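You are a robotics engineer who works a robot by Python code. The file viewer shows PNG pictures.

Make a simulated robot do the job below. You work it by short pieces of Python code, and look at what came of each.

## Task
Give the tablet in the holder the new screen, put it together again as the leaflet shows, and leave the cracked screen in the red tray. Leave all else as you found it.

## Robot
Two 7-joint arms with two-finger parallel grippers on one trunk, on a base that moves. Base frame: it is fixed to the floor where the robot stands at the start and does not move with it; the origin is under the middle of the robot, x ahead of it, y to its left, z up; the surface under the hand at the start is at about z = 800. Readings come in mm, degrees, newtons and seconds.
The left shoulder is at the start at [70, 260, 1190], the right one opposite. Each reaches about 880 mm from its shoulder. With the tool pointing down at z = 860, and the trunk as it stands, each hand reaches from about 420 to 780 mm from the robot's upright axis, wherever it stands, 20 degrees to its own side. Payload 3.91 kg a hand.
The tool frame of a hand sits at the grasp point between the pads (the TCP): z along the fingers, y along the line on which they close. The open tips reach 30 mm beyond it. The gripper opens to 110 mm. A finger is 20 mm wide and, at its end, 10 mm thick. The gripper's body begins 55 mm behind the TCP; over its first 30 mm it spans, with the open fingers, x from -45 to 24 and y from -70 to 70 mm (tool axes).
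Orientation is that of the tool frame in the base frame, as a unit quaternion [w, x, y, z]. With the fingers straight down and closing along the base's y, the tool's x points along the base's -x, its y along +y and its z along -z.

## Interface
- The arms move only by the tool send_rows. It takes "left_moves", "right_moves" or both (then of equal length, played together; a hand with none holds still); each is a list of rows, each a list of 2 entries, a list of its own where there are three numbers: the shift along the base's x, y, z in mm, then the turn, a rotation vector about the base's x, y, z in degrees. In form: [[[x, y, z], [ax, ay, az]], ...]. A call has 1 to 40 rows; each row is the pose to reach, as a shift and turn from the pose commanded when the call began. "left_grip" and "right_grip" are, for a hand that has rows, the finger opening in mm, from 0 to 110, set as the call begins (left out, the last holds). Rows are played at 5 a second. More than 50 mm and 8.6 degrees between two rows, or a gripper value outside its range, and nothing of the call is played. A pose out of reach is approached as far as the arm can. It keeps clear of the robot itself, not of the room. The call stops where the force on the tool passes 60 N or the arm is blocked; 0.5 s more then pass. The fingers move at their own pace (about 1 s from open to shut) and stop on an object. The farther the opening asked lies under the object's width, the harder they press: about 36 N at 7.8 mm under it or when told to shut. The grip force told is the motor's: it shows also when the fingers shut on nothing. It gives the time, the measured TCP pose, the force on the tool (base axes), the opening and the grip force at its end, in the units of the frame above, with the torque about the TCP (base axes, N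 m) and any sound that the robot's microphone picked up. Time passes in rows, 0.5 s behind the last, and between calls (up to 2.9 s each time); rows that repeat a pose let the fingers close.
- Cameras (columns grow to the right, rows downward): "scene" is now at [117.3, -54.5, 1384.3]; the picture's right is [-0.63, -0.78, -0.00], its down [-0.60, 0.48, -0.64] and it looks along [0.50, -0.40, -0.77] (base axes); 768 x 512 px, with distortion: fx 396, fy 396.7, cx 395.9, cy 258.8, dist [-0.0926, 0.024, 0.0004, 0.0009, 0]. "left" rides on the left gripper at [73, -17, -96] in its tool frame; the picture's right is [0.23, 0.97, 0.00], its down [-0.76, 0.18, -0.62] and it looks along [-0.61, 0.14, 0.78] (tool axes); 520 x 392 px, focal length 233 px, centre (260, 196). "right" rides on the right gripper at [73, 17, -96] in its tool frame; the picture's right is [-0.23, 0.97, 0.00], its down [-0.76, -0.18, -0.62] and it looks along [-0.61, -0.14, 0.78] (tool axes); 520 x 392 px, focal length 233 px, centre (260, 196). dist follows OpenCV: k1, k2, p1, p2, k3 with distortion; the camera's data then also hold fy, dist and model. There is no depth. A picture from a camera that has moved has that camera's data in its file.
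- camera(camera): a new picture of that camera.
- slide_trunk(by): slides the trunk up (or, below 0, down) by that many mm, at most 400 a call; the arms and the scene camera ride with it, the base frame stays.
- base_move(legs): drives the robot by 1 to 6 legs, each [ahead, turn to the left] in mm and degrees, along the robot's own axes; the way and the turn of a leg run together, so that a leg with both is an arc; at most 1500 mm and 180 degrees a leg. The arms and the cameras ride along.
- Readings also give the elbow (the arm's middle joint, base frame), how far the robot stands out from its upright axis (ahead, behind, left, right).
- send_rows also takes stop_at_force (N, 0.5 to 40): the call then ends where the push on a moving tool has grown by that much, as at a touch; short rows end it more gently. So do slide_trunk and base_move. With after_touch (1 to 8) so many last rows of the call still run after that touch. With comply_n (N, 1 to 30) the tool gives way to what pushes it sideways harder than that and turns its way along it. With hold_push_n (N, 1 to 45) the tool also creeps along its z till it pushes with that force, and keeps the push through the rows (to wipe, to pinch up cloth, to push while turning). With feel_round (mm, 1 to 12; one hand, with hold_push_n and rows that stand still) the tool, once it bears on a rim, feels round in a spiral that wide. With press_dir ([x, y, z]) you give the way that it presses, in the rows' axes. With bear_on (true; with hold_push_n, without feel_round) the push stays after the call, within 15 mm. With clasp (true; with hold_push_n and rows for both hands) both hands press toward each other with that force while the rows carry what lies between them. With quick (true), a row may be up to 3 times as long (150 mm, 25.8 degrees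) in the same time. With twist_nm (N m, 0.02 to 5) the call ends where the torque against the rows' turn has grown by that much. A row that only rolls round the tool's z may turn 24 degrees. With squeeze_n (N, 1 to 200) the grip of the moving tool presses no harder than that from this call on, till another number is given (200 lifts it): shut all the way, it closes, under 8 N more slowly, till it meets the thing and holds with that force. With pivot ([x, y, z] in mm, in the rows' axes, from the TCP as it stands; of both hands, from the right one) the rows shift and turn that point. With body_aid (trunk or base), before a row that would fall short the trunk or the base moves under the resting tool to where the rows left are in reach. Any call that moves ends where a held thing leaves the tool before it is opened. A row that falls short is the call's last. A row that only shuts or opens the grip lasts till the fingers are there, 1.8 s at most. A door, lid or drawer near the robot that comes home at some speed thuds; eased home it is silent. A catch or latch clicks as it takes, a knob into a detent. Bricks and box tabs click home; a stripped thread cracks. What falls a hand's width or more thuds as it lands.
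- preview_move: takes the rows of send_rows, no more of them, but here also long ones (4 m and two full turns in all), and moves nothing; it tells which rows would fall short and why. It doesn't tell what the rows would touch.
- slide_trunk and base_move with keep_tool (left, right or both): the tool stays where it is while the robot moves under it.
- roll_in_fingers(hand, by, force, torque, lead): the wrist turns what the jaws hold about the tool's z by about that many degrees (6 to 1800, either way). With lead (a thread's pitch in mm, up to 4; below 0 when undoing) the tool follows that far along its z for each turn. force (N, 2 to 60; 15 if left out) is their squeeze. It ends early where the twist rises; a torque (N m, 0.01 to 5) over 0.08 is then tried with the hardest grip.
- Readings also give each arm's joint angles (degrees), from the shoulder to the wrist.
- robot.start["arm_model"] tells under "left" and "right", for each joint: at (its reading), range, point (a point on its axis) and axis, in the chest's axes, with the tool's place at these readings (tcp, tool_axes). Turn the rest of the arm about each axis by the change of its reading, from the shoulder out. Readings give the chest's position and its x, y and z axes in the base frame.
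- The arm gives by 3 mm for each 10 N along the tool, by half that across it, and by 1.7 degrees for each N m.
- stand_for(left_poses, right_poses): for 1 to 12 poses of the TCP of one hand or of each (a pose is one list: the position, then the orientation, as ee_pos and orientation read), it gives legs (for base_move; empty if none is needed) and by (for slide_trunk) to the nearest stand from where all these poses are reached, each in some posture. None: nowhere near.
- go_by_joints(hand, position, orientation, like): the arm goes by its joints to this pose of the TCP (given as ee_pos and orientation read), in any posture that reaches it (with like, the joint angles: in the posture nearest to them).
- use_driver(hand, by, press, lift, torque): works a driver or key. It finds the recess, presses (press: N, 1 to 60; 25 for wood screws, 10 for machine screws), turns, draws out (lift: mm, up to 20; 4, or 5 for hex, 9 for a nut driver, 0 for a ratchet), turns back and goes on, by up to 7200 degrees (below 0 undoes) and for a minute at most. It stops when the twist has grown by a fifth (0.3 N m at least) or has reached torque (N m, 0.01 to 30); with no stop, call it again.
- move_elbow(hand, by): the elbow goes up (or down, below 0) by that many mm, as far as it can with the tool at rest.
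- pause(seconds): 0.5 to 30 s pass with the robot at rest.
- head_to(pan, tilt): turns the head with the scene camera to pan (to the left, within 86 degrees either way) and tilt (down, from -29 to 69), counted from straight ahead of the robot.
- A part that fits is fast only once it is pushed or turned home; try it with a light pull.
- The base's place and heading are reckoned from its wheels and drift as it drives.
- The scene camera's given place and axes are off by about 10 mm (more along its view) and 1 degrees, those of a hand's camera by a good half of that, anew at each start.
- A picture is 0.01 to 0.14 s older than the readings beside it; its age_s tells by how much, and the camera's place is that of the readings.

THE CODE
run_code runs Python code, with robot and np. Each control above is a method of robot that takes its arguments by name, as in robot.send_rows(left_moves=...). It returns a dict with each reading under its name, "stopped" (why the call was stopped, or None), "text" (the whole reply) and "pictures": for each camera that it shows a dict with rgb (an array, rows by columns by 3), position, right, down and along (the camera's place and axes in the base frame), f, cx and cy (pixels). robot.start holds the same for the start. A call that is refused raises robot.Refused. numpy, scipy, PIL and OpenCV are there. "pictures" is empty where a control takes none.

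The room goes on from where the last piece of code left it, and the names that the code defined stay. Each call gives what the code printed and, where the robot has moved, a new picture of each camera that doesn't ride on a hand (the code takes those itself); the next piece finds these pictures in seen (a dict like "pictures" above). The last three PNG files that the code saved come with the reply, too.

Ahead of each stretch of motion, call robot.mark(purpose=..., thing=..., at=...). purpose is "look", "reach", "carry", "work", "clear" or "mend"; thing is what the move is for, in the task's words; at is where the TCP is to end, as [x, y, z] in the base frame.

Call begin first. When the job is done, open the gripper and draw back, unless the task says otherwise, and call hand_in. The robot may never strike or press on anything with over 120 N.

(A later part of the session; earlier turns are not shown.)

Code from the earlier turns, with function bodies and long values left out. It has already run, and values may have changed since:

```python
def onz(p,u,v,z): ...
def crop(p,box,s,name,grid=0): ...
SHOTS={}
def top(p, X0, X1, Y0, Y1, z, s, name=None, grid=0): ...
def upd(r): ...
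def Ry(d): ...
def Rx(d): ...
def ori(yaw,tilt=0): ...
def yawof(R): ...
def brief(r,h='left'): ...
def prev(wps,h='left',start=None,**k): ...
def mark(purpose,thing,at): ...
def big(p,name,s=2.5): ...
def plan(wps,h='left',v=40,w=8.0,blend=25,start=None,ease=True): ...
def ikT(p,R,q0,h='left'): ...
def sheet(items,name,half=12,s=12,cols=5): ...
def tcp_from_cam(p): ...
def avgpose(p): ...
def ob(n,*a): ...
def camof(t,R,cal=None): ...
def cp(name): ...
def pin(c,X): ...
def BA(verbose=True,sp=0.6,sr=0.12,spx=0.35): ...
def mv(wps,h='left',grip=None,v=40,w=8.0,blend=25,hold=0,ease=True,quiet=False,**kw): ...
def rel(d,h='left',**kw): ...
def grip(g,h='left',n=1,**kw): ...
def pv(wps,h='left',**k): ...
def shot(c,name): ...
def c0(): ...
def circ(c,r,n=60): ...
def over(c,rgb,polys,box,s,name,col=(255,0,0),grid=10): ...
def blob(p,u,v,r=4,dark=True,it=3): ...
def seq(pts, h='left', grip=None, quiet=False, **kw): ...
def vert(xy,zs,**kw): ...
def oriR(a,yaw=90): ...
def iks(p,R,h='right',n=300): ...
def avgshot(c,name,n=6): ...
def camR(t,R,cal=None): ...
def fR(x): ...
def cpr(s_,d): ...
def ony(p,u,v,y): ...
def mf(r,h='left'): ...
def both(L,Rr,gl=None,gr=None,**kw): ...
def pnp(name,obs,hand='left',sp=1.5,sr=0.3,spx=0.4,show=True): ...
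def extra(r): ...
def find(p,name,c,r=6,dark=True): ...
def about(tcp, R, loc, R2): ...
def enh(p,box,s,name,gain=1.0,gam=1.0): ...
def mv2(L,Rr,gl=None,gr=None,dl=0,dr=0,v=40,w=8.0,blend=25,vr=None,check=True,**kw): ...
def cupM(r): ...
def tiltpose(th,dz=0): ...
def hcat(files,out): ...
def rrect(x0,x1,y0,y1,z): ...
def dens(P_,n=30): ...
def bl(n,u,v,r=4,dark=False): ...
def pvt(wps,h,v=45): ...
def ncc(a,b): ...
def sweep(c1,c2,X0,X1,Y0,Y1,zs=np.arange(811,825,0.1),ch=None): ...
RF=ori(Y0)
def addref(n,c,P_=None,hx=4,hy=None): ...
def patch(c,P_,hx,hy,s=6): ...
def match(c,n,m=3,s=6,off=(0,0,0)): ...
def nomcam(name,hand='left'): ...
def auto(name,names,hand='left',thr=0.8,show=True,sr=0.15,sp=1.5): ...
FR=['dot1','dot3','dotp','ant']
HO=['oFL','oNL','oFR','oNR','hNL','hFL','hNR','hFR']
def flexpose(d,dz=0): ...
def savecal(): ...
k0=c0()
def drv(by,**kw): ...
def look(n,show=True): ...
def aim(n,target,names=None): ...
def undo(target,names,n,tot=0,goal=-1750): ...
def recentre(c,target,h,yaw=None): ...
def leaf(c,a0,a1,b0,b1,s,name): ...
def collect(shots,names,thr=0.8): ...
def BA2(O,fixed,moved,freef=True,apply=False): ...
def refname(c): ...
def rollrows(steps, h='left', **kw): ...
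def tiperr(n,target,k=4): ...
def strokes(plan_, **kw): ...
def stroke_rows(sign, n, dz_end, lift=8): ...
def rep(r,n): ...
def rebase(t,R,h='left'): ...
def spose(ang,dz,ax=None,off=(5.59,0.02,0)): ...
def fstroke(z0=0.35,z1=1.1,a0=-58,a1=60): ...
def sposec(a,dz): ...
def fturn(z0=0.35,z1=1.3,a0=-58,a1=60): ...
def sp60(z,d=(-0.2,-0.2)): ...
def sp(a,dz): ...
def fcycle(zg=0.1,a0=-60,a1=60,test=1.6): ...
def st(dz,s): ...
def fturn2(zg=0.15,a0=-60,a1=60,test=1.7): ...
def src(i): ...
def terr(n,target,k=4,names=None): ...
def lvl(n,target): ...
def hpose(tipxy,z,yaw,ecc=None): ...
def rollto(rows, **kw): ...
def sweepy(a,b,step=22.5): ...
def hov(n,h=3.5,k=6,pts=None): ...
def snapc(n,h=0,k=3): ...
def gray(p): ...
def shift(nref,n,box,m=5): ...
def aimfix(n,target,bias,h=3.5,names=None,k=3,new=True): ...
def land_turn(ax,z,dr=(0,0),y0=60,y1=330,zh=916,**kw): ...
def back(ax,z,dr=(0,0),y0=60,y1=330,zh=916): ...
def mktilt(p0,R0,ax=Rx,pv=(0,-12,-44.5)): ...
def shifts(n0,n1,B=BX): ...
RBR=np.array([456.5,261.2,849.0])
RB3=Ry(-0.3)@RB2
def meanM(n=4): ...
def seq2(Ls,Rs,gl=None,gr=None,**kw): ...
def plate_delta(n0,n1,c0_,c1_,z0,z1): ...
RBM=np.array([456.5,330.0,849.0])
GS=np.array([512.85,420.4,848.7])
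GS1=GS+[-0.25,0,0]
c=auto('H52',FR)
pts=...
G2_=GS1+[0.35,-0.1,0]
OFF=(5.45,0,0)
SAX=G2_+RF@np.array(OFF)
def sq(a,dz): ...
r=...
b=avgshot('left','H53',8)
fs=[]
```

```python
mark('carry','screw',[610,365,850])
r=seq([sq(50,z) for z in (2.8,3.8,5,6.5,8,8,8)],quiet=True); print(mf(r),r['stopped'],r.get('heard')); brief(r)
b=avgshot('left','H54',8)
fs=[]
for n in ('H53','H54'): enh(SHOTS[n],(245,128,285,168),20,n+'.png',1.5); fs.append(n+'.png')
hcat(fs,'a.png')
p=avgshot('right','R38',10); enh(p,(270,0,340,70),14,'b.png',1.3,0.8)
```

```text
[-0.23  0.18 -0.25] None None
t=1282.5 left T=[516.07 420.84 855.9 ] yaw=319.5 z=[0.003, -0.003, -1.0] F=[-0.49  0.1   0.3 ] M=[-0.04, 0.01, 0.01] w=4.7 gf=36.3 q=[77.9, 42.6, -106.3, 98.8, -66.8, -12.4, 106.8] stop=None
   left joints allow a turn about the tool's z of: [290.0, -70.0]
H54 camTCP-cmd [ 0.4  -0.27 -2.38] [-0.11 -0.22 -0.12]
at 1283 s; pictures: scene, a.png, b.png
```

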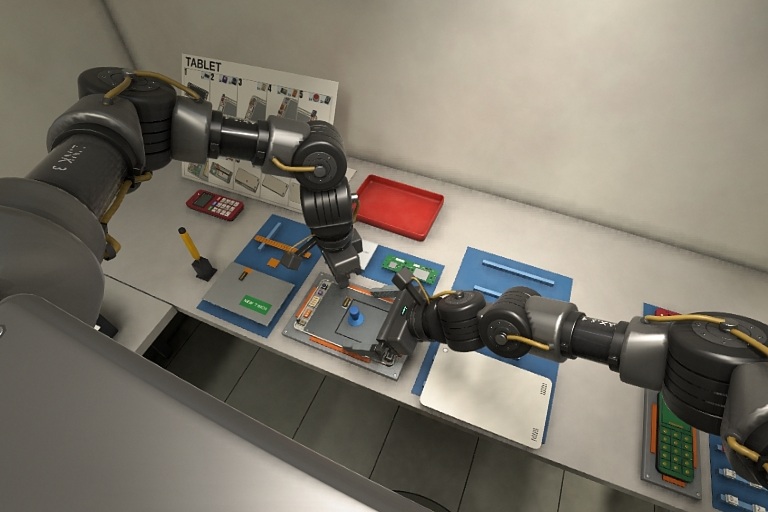

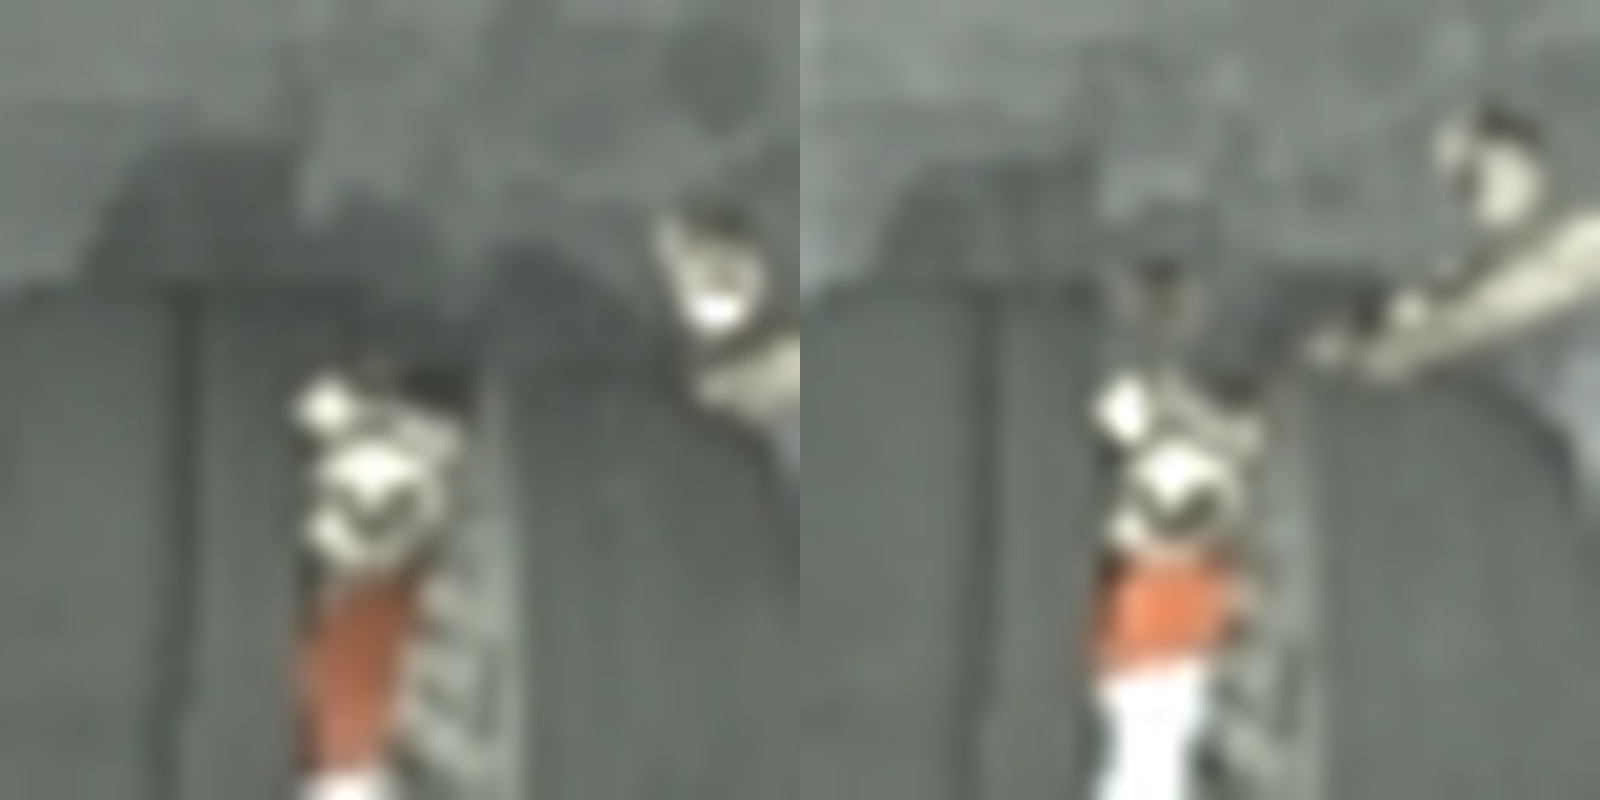

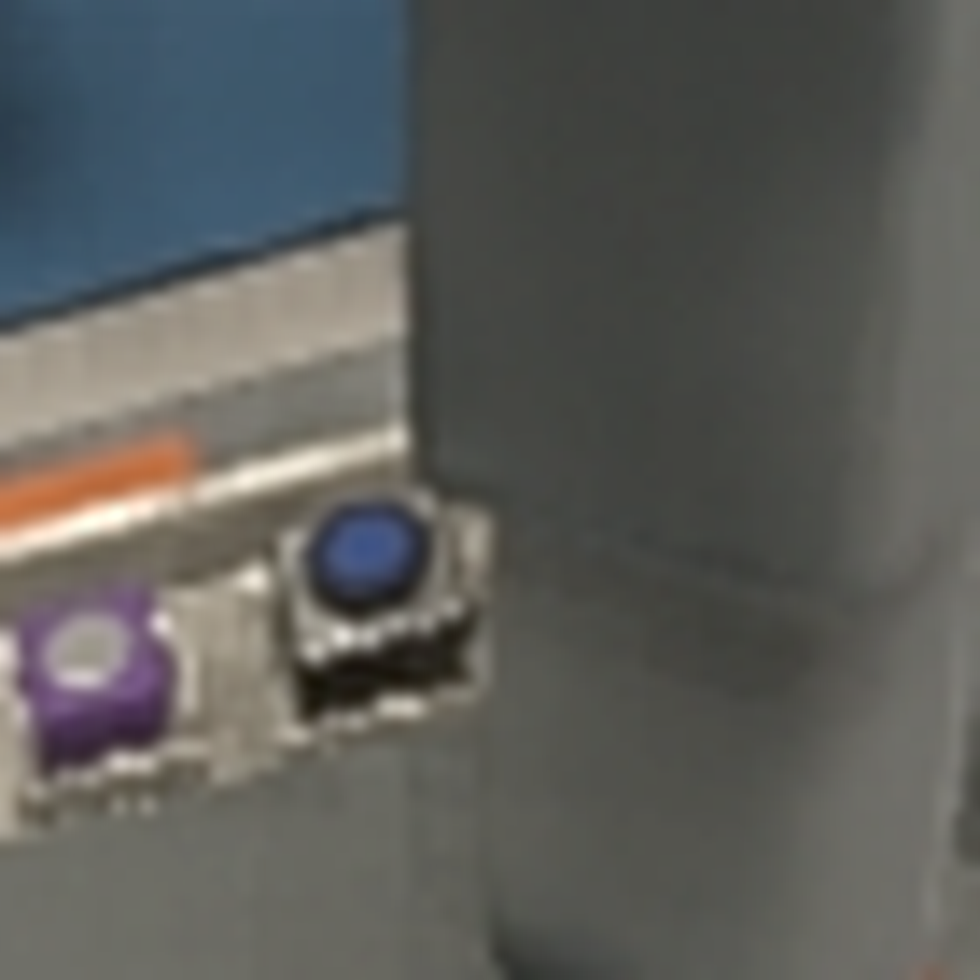

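```python
for n,uv in (('H37',(945/2-.25,277/2-.25)),('H32',(981/2-.25,225/2-.25)),('G18',(351.2,210.4))):
    cc=auto(n,HO,thr=0.7,show=False); print(n,onz(cc,*uv,811.8))
print('axis from H54',[onz(k0,263.0,142.7,d) for d in (38.5,39.2,40)])
HB=np.array([610.3,371.0])
G3=np.array([HB[0]-0.5,HB[1]-5.45+0.5,850.0])
mark('carry','screw',G3)
r=seq2([sq(50,z) for z in (10,14,20)],[(RBM+[0,0,z],RB3) for z in (-9,-4,1)])
L=[((560,395,875),ori(295)),(G3+[0,0,14],RF),(G3,RF)]
Rr=[(RBM+[0,-15,6],RB3),(RBR+[0,15,6],RB3),(RBR+[0,-3,0],RB3)]
r=mv2(L,Rr,v=24,vr=14,blend=6)
r=upd(robot.pause(seconds=0.5))
b=avgshot('left','H55',8); crop(b,(225,110,305,180),12,'a.png',5)
```

```text
H37 [611.64 368.55 811.8 ]
H32 [609.14 370.87 811.8 ]
G18 [610.63 368.64 811.8 ]
axis from H54 [array([ 6.46, -0.11, 38.5 ]), array([ 6.12, -0.02, 39.2 ]), array([ 5.74,  0.07, 40.  ])]
t=1286.2 left T=[610.07 365.14 849.9 ] yaw=269.7 z=[-0.004, -0.002, -1.0] F=[-0.33 -0.14  0.2 ] M=[0.0, 0.0, -0.01] w=4.7 gf=36.4 q=[81.2, 25.8, -112.7, 73.4, -62.4, -0.1, 51.3] stop=None
   left joints allow a turn about the tool's z of: [240.0, -130.0]
   right joints allow a turn about the tool's z of: [340.0, -70.0]
t=1286.2 right T=[458.36 258.6  847.9 ] yaw=270.0 z=[0.003, 0.83, -0.558] F=[ 0.04 -0.31 -0.1 ] M=[-0.01, 0.02, -0.01] w=109.7 gf=0.2 q=[62.6, 6.7, -111.0, 83.5, -9.9, -1.1, -119.0] stop=None
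   left joints allow a turn about the tool's z of: [240.0, -130.0]
   right joints allow a turn about the tool's z of: [340.0, -70.0]
H55 camTCP-cmd [ 1.09 -1.5  -1.45] [-0.15  0.14  0.2 ]
at 1287 s; pictures: scene, a.png
```

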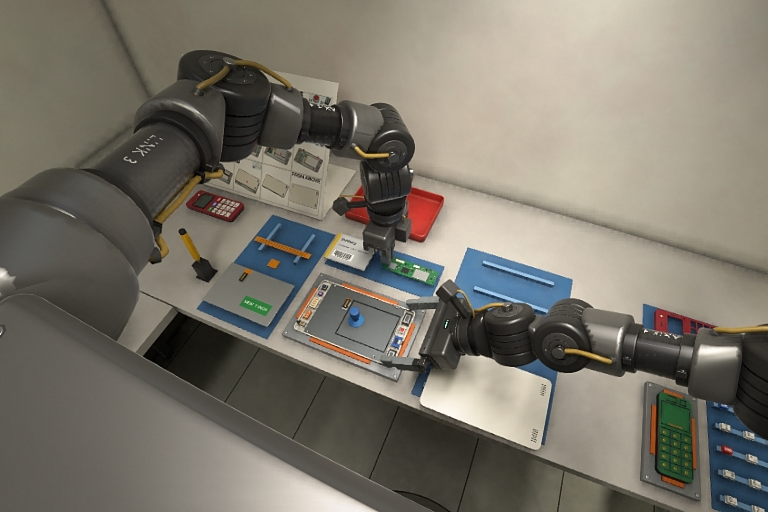

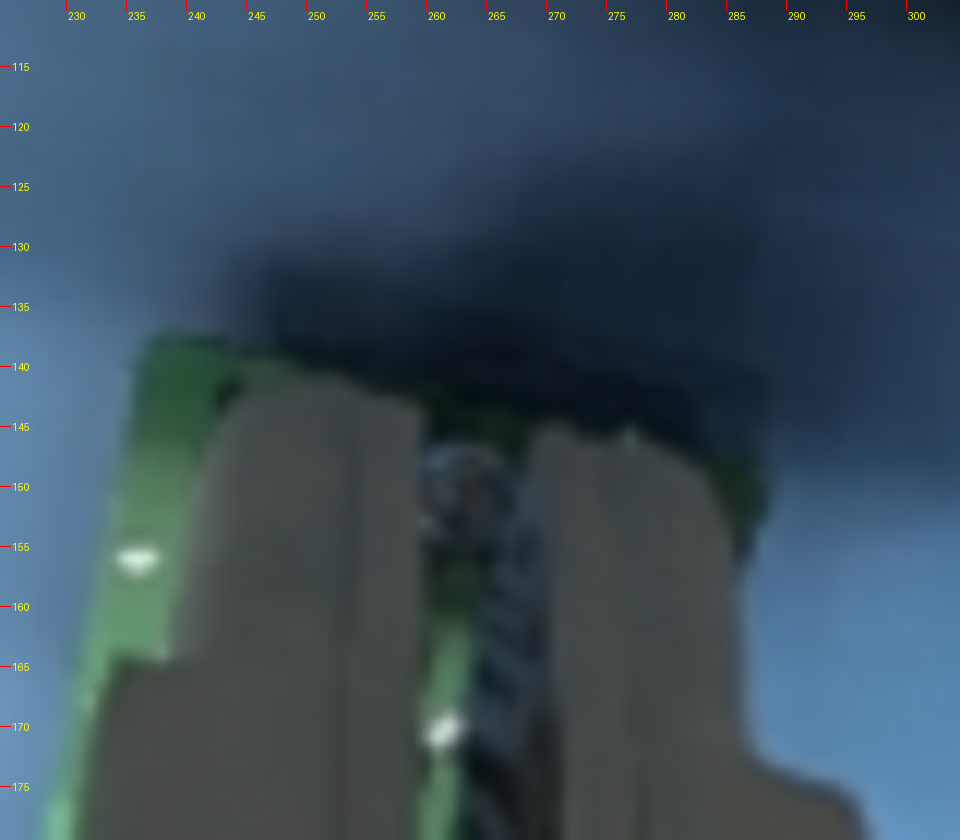

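```python
c17=nomcam('G17'); c55=nomcam('H55')
def toolcam(n): 
    d=dict(k0); d['rgb']=SHOTS[n]['rgb']; return d
top(c17,585,635,335,380,811.8,20,'t1.png',5)
cc=dict(c55); cc['rgb']=np.clip(255*(np.array(c55['rgb'],float)/255)**0.55,0,255).astype(np.uint8)
top(cc,585,635,335,380,811.8,20,'t2.png',5); hcat(['t1.png','t2.png'],'a.png')
cc=auto('H38',HO,thr=0.7,show=False); top(cc,585,635,335,380,811.8,20,'t1.png',5)
top(cp('C28'),490,520,405,450,817.4,20,'t2.png',5); hcat(['t1.png','t2.png'],'b.png')
```

```text
at 1287 s; pictures: a.png, b.png
```

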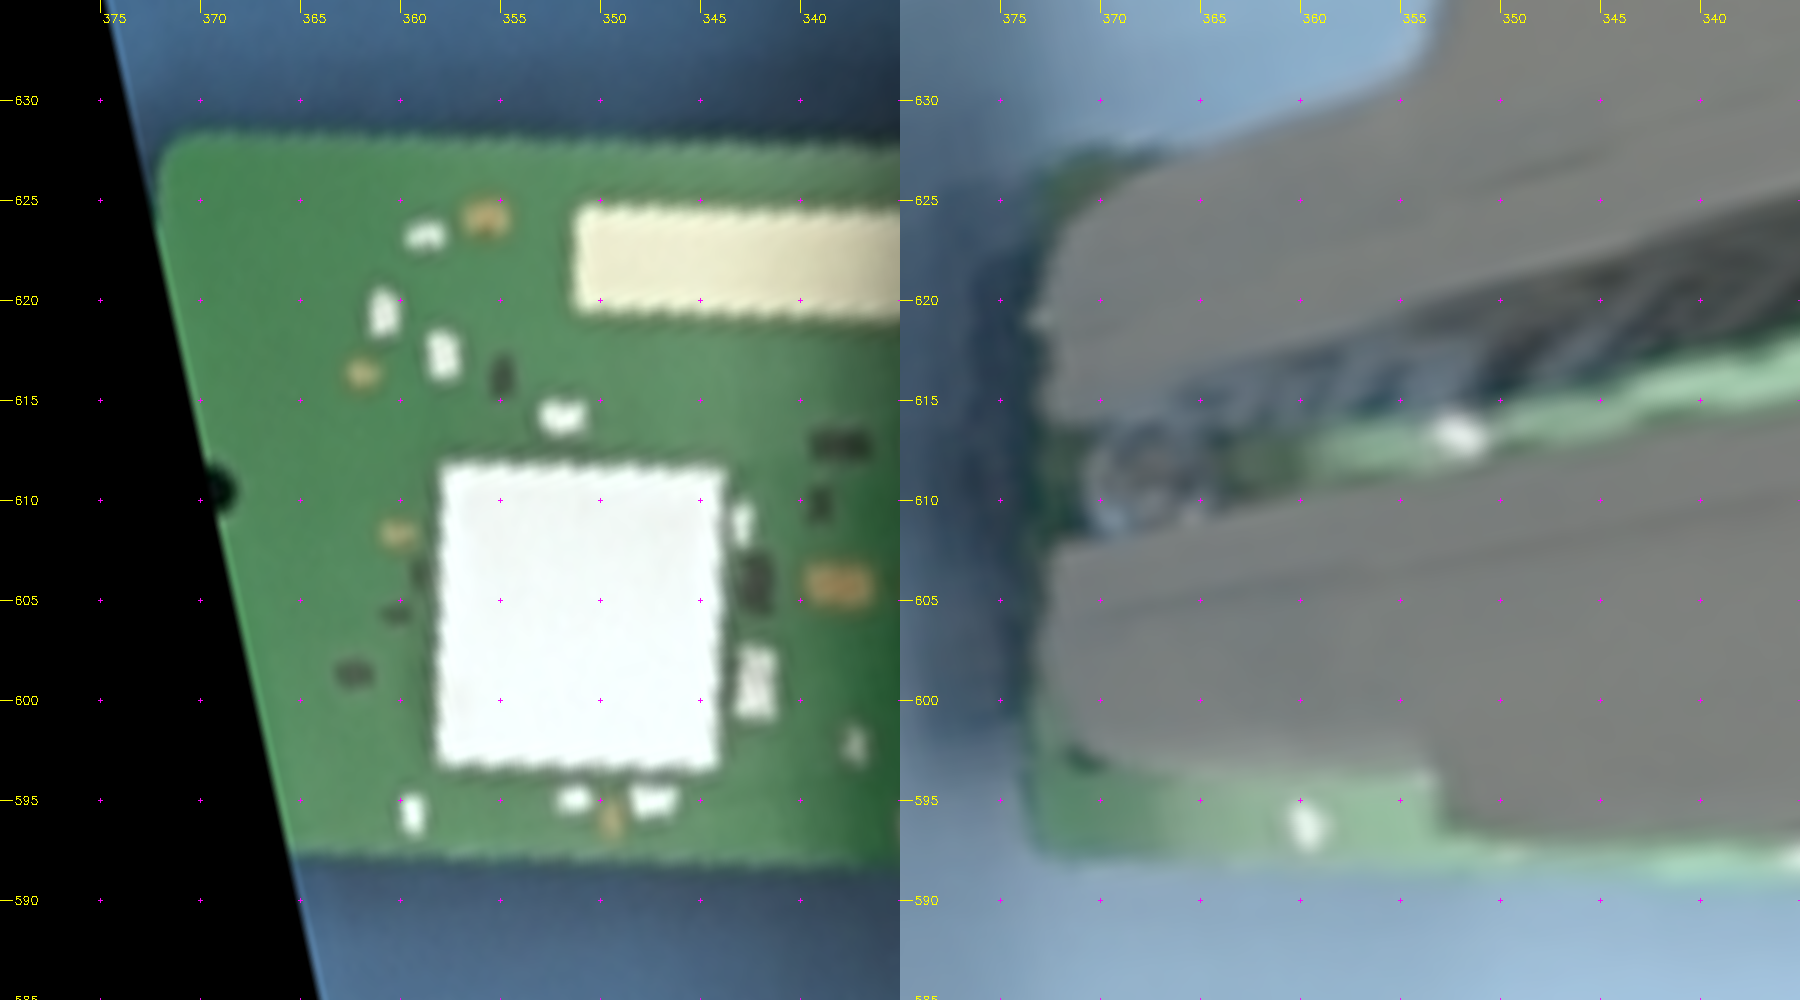

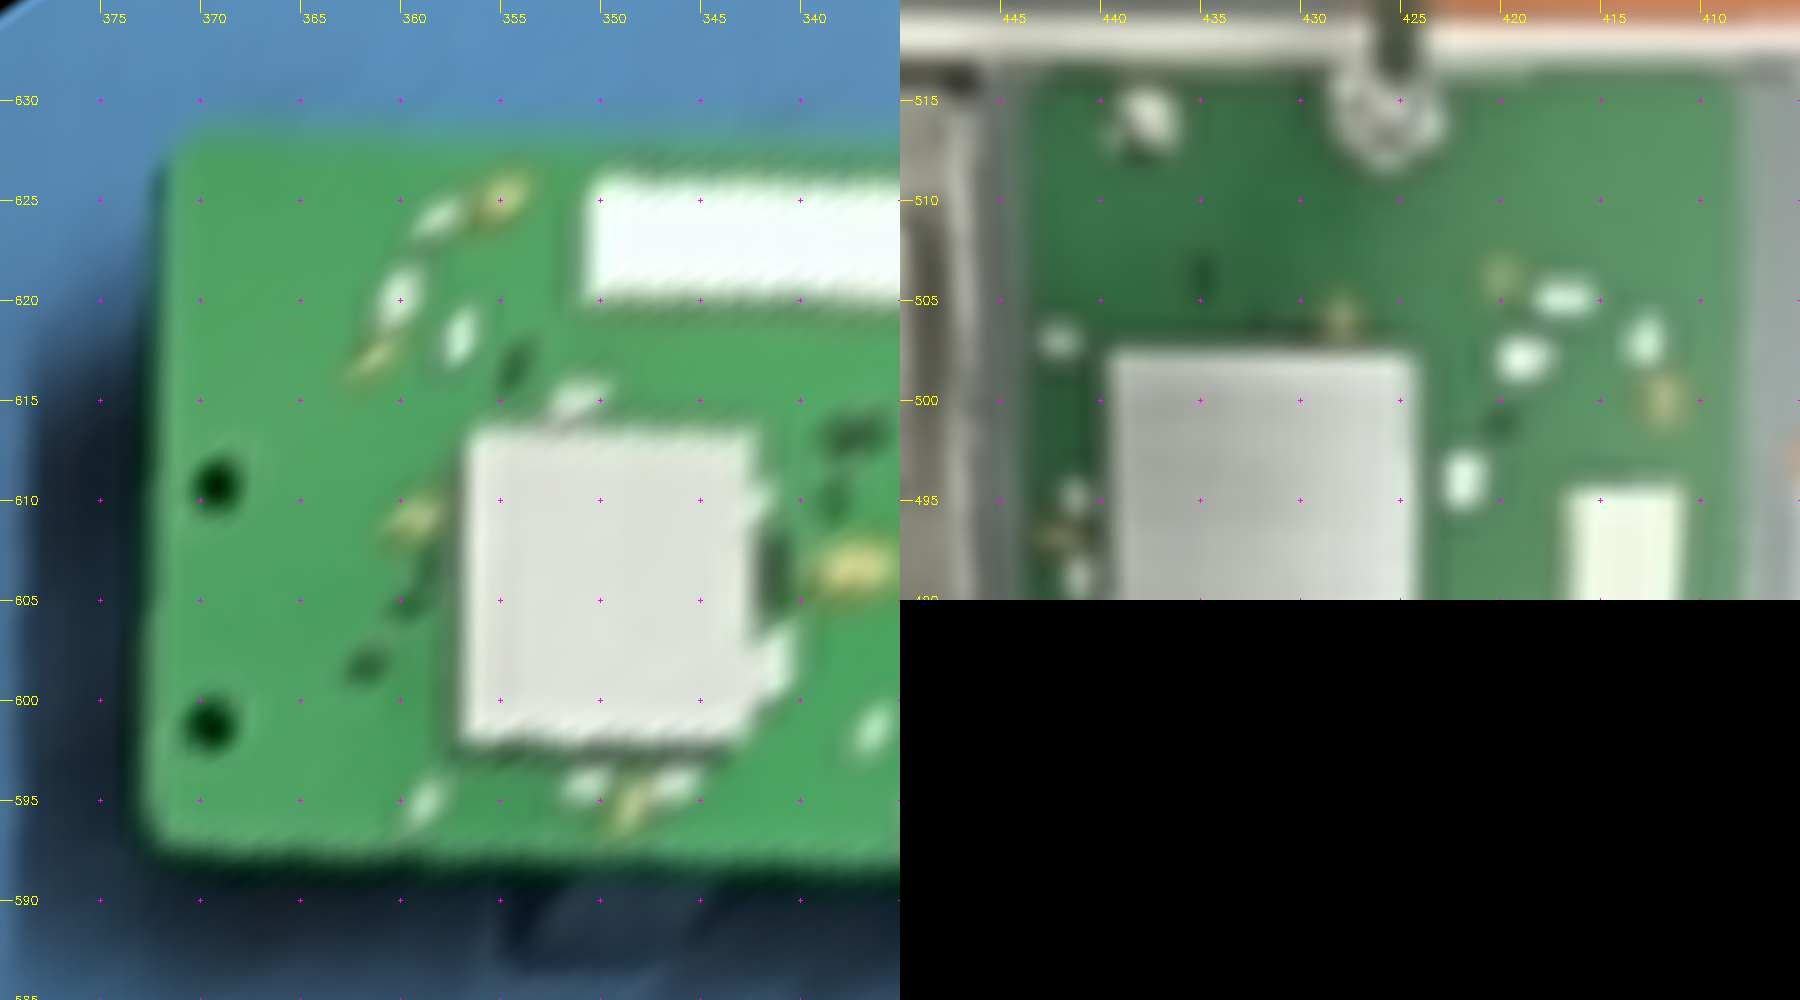

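```python
b=avgshot('left','H55b',24)
fs=[]
for n,g in (('H51',1.8),('H53',1.3),('H54',1.3),('H55b',3.2)):
    rgb=np.clip(np.array(SHOTS[n]['rgb'],float)*g,0,255).astype(np.uint8)
    over(k0,rgb,[circ([5.5,0,28.8],2.5,12),circ([5.5,0,27.0],2.0,12),circ([5.5,0,34.0],1.25,12)],(254,138,274,160),22,n+'.png',grid=5); fs.append(n+'.png')
hcat(fs,'a.png')
fs=[]
for n,g in (('H51',1.8),('H53',1.3),('H54',1.3),('H55b',3.2)):
    enh(SHOTS[n],(254,138,274,160),22,n+'.png',g); fs.append(n+'.png')
hcat(fs,'b.png')
```

```text
H55b camTCP-cmd [ 1.09 -1.5  -1.45] [-0.15  0.14  0.2 ]
at 1287 s; pictures: a.png, b.png
```

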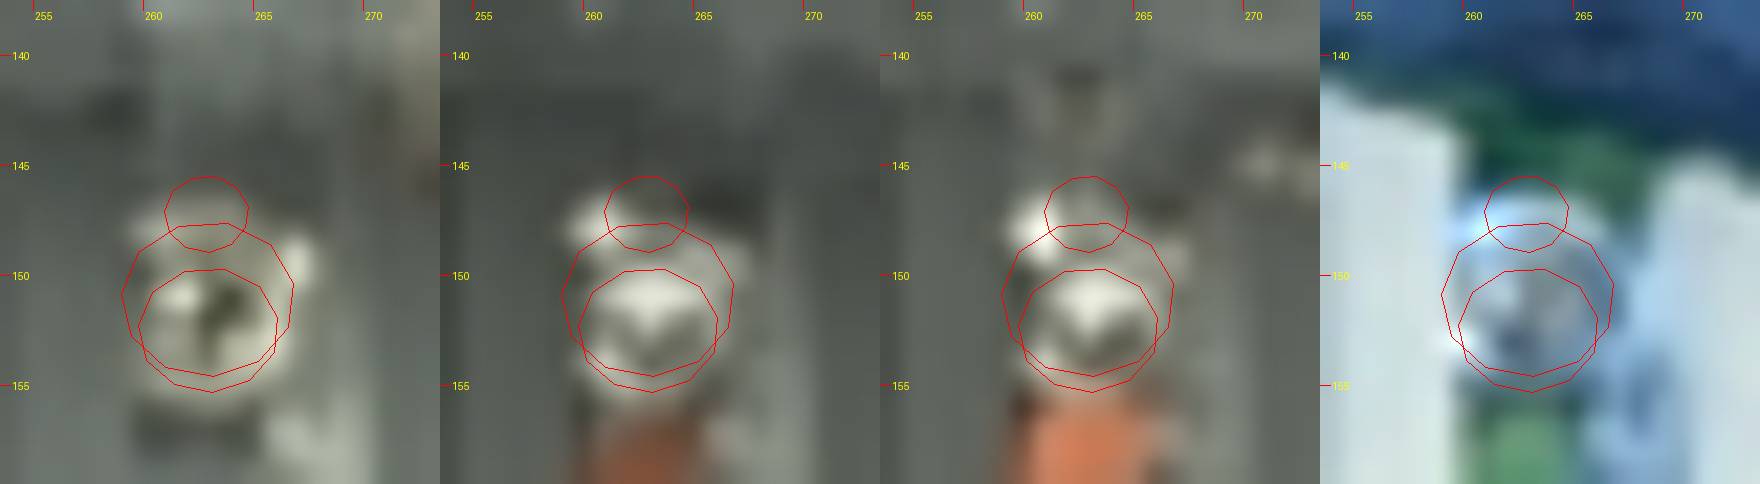

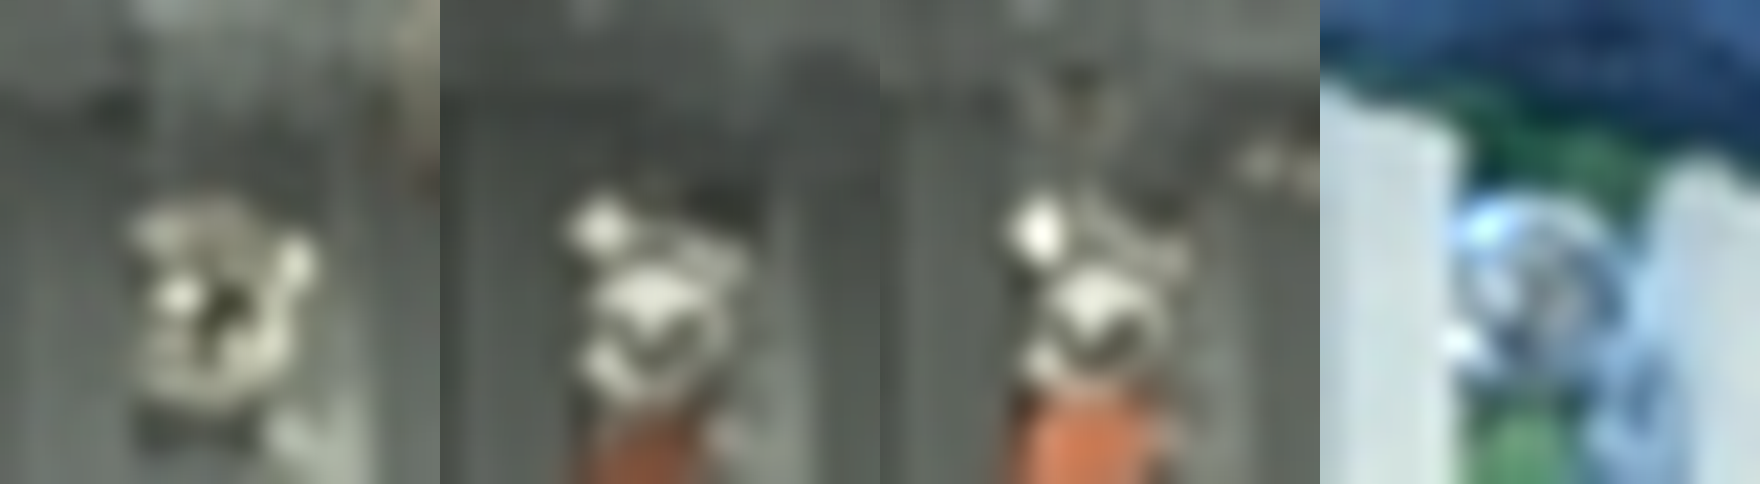

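```python
SCR_AX=np.array([5.95,-0.1,0])
G4_=G3+[-0.05,-2.0,-1.0]
r=seq([(G4_,RF)]*5,quiet=True); print(mf(r))
def blobc(p,u,v,r=3.2,ch=0):
    I=np.array(p['rgb'],float)[...,ch]; 
    for _ in range(3):
        ys,xs=np.mgrid[int(v)-5:int(v)+7,int(u)-5:int(u)+7]; m=(xs-u)**2+(ys-v)**2<=r*r; W=I[ys,xs]; lo=np.percentile(W[m],35); w=np.clip(W-lo,0,None)**1.5*m
        u,v=(w*xs).sum()/w.sum(),(w*ys).sum()/w.sum()
    return u,v
def boardhole(n,depth,guess):
    p=SHOTS[n]; out=[]
    for (u,v),d in zip(guess,((16.2,10.1),(-3.7,17.55))):
        uv=blobc(p,u,v); P=onz(k0,*uv,depth-0.6); w=RF@P; out.append(w[:2]+np.array(d)-(RF@SCR_AX)[:2]); print('  ',np.round(uv,2),'hole-axis',out[-1])
    return np.mean(out,0)
print(boardhole('H55b',36.9,((236,156),(261.3,170.3))))
b=avgshot('left','H56',16); enh(b,(225,125,305,180),12,'a.png',1.8)
print(boardhole('H56',35.9,((236.5,154),(262,168.5))))
p=avgshot('scene','S20',8); p=avgshot('right','R39',8); crop(p,(330,0,520,200),5,'b.png',10)
```

```text
[-0.05 -0.18 -0.24]
   [236.02 156.15] hole-axis [ 0.2 -1.9]
   [261.42 170.27] hole-axis [-0.39 -1.94]
[-0.09 -1.92]
H56 camTCP-cmd [ 1.54 -1.58 -2.25] [-0.09  0.24  0.18]
   [236.42 154.18] hole-axis [0.24 0.23]
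   [262.02 168.84] hole-axis [-0.37 -0.05]
[-0.07  0.09]
at 1288 s; pictures: scene, a.png, b.png
```

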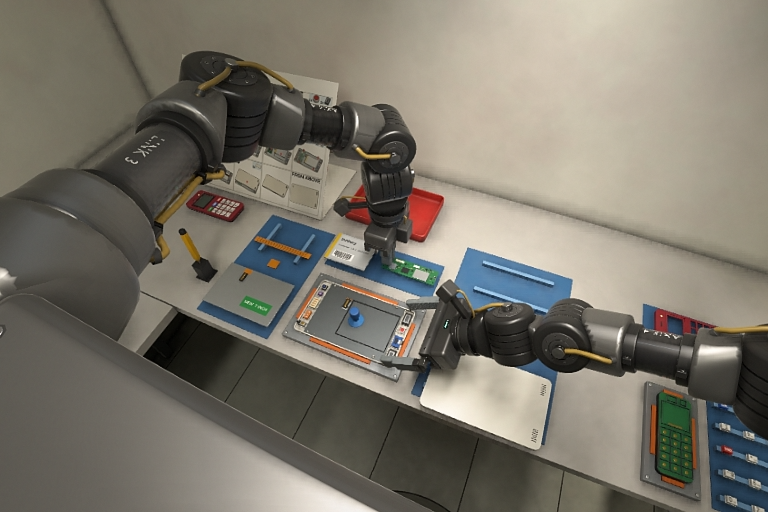

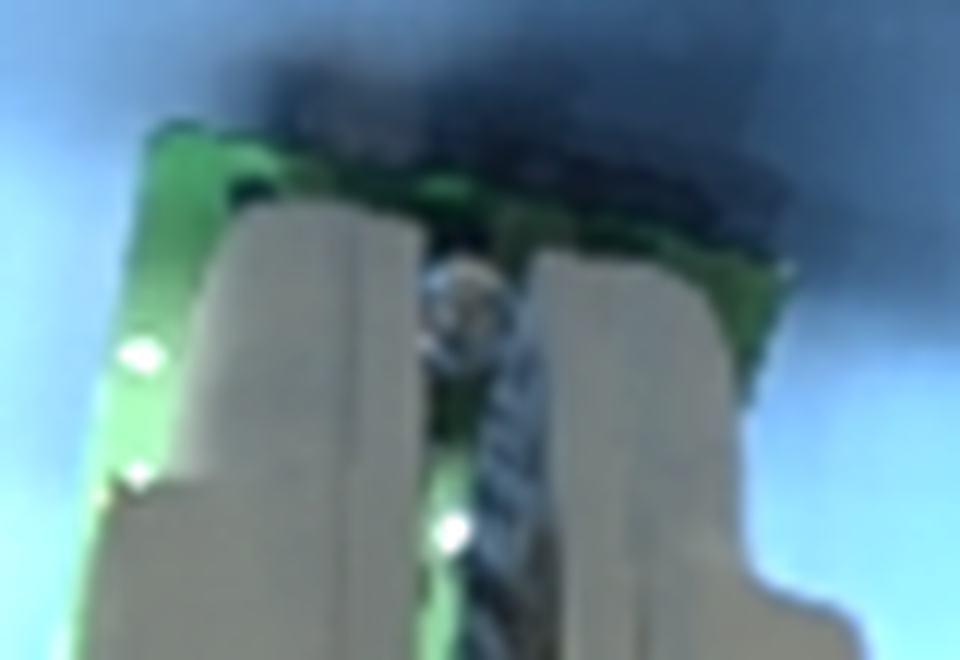

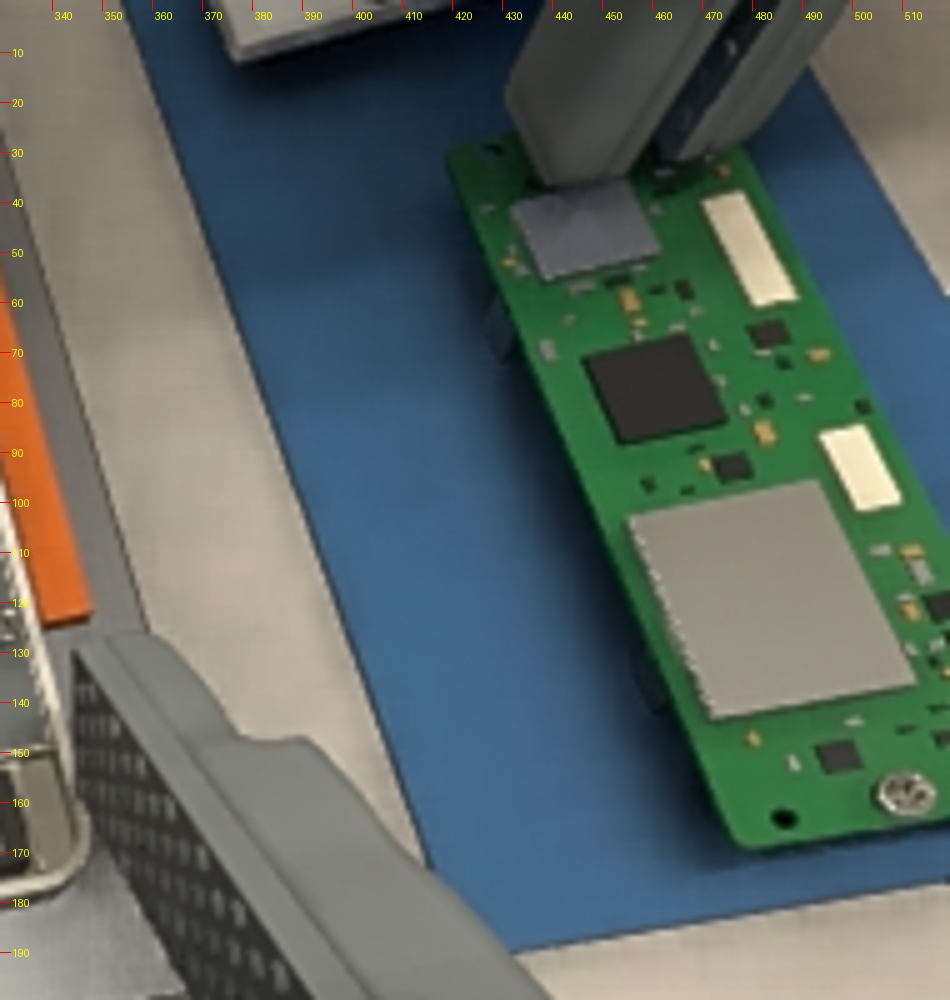

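```python
def seesaw(n,ref='R39'):
    avgshot('right',n,2); a=shift(ref,n,(470,140,505,170),m=9); b=shift(ref,n,(300,105,345,130),m=9); return np.round(a[0]-b[0],2),round(a[1],2),np.round(b[0],2)
G5_=G4_+[-0.05,0.05,0]
for dz in (-1.5,-2.5,-3.5):
    r=seq([(G5_+[0,0,dz],RF)]*3,quiet=True); s=seesaw('R40'); print(dz,mf(r),s)
    if np.hypot(*s[0])>0.6: break
b=avgshot('left','H57',10); enh(b,(225,125,305,180),12,'a.png',1.8)
print(boardhole('H57',35.9+dz,((236,156),(262,171))))
```

```text
-1.5 [-0.8   0.24 -0.09] (array([0., 0.]), 0.99, array([0., 0.]))
-2.5 [ 0.07 -0.17  0.15] (array([0., 0.]), 0.99, array([0., 0.]))
-3.5 [ 0.2   0.18 -0.23] (array([0., 0.]), 1.0, array([0., 0.]))
H57 camTCP-cmd [ 0.24 -1.84 -2.26] [-0.15  0.16  0.16]
   [236.17 156.65] hole-axis [0.33 0.37]
   [260.11 168.02] hole-axis [-2.3   2.52]
[-0.99  1.45]
at 1290 s; pictures: scene, a.png
```

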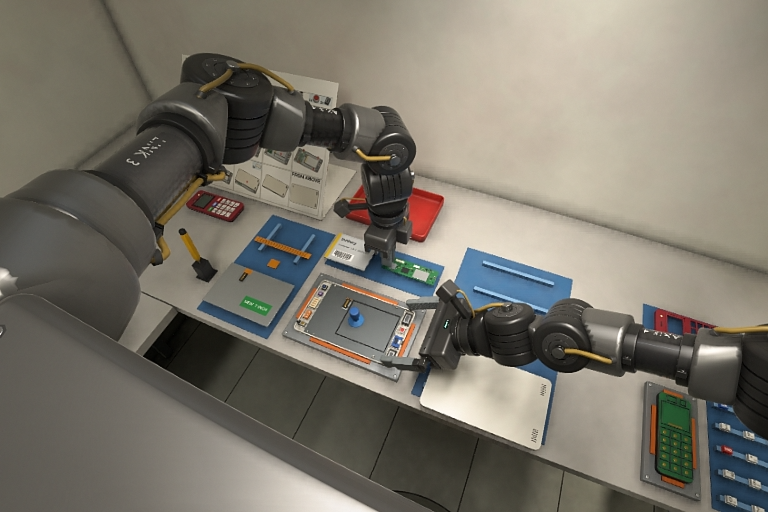

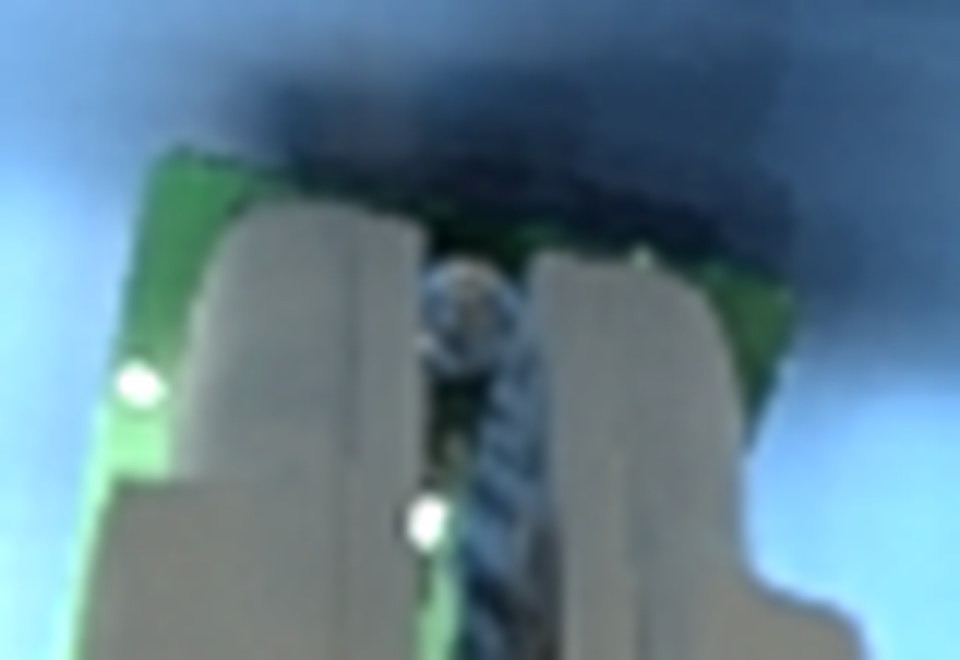

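```python
for dz in (-4.2,-4.9,-5.6):
    r=seq([(G5_+[0,0,dz],RF)]*3,quiet=True); s=seesaw('R41'); print(dz,mf(r),s)
    if np.hypot(*s[0])>0.4: break
b=avgshot('left','H58',10); enh(b,(225,125,305,180),12,'a.png',1.8)
print(boardhole('H58',35.9+dz,((236,158),(262,171))))
p=avgshot('right','R41',8); enh(p,(410,0,500,60),12,'b.png',1.5,0.8)
```

```text
-4.2 [-0.06 -0.04  0.95] (array([0.17, 0.17]), 0.99, array([ 0.  , -0.17]))
-4.9 [-0.23  0.11  0.37] (array([0.17, 0.17]), 0.99, array([ 0.  , -0.17]))
-5.6 [0.42 0.53 1.69] (array([ 9.  , -7.17]), 0.75, array([ 0.  , -0.17]))
H58 camTCP-cmd [ 1.84 -2.21 -1.51] [-0.19  0.21  0.25]
   [236.9  156.75] hole-axis [0.79 1.63]
   [260.48 168.51] hole-axis [-2.26  3.51]
[-0.74  2.57]
at 1292 s; pictures: scene, a.png, b.png
```

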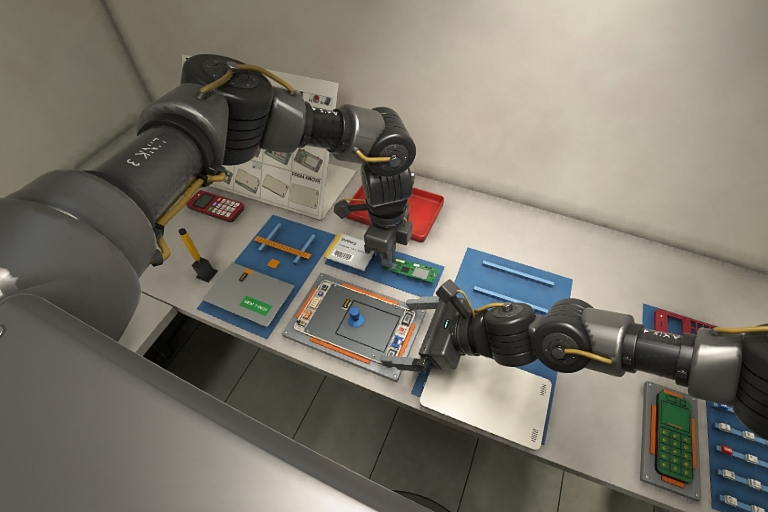

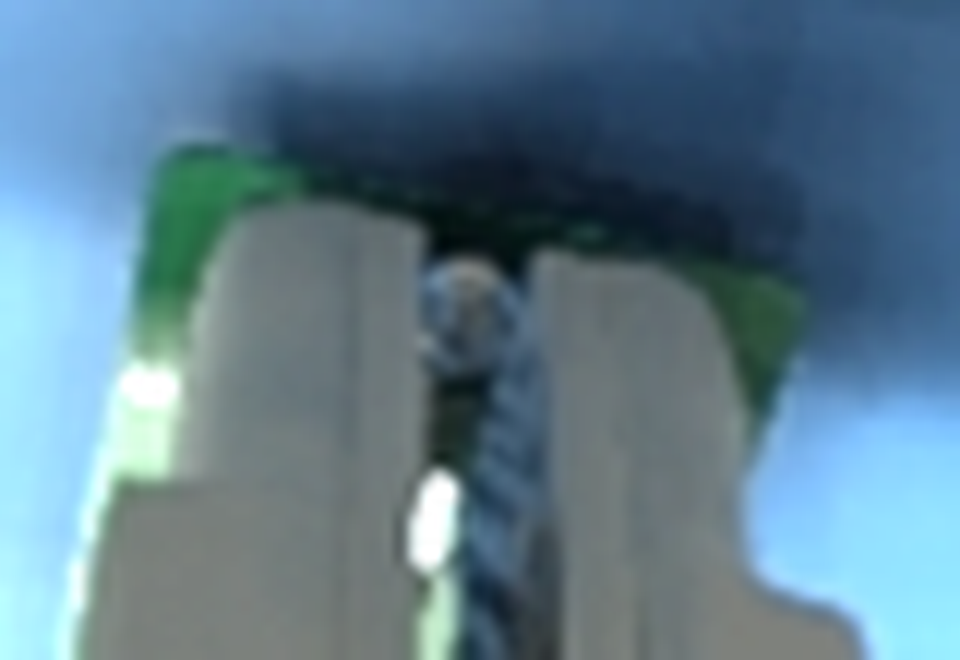

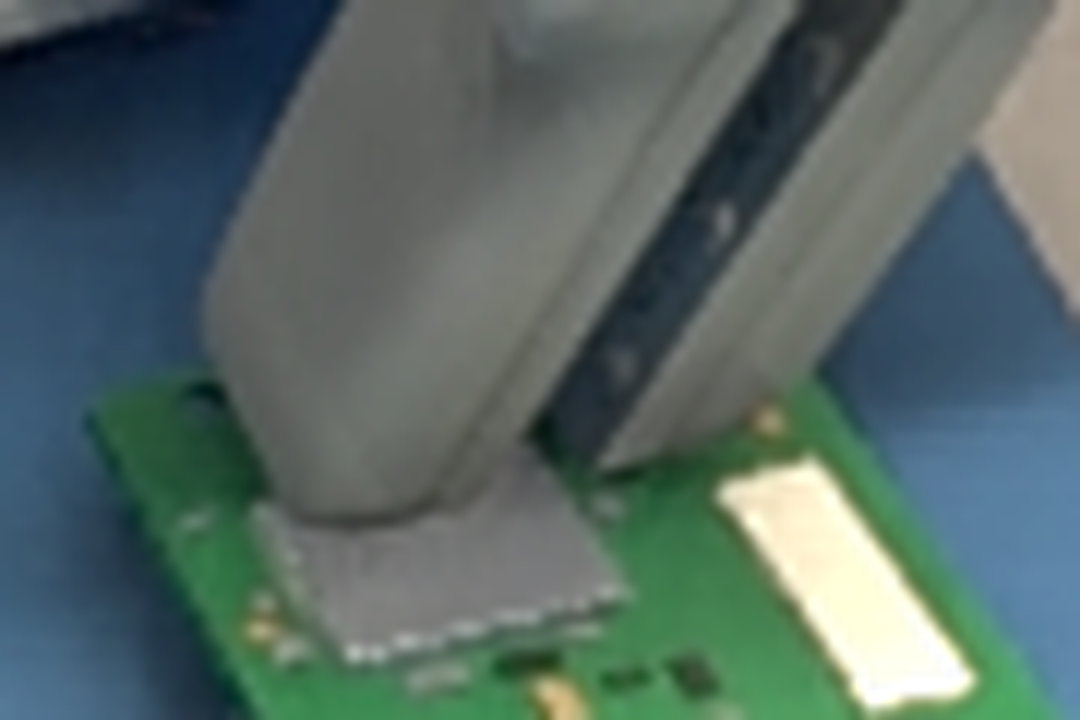

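```python
r=seq([(G5_+[0,0,z],RF) for z in (-5.2,-4.8,-4.5,-4.5,-4.5)],quiet=True); s=seesaw('R42'); print(mf(r),s)
if np.hypot(*s[0])<1.5:
    mark('clear','screw',G5_+[0,0,6])
    r=seq([(G5_+[0,0,-4.5],RF)]*4,grip=9,quiet=True)
    b=avgshot('left','H59',10); enh(b,(225,125,305,180),12,'a.png',1.8)
    s=seesaw('R43'); print(s); enh(SHOTS['R43'],(410,0,500,60),12,'b.png',1.5,0.8)
```

```text
[-0.49 -0.5   0.84] (array([ 7.67, -5.17]), 0.9, array([ 0.17, -0.17]))
at 1293 s; pictures: scene
```

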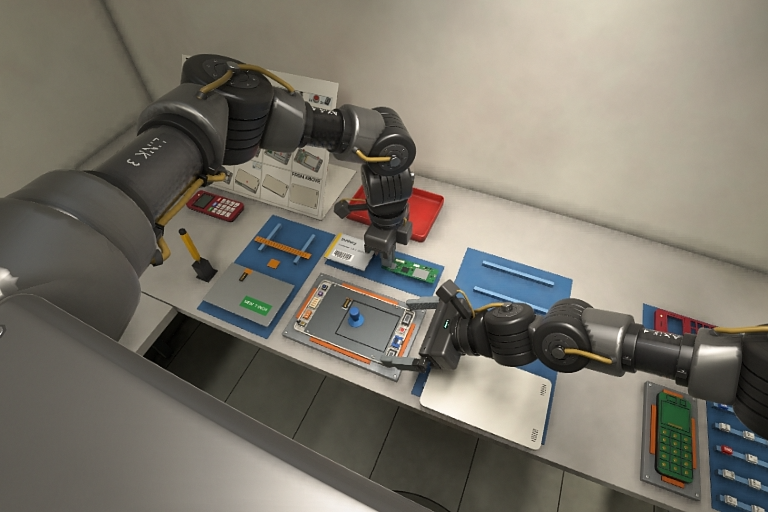

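```python
for dz in (-3.8,-3.3,-2.8):
    r=seq([(G5_+[0,0,dz],RF)]*3,quiet=True); s=seesaw('R42'); print(dz,mf(r),s)
    if np.hypot(*s[0])<1.5: break
b=avgshot('left','H59',10); enh(b,(225,125,305,180),12,'a.png',1.8)
print(boardhole('H59',35.9+dz,((236,157),(262,171))))
crop(SHOTS['R39'],(400,0,520,180),5,'t1.png',10); crop(SHOTS['R42'],(400,0,520,180),5,'t2.png',10); hcat(['t1.png','t2.png'],'b.png')
```

```text
-3.8 [0.02 0.01 0.48] (array([ 2.33, -1.  ]), 0.98, array([ 0.  , -0.17]))
-3.3 [ 0.02 -0.24 -0.42] (array([0.83, 0.  ]), 0.98, array([0., 0.]))
H59 camTCP-cmd [ 1.32 -1.58 -2.33] [-0.1   0.21  0.16]
   [236.18 157.22] hole-axis [ 0.4  -0.16]
   [260.01 168.31] hole-axis [-2.29  2.16]
[-0.95  1.  ]
at 1295 s; pictures: scene, a.png, b.png
```

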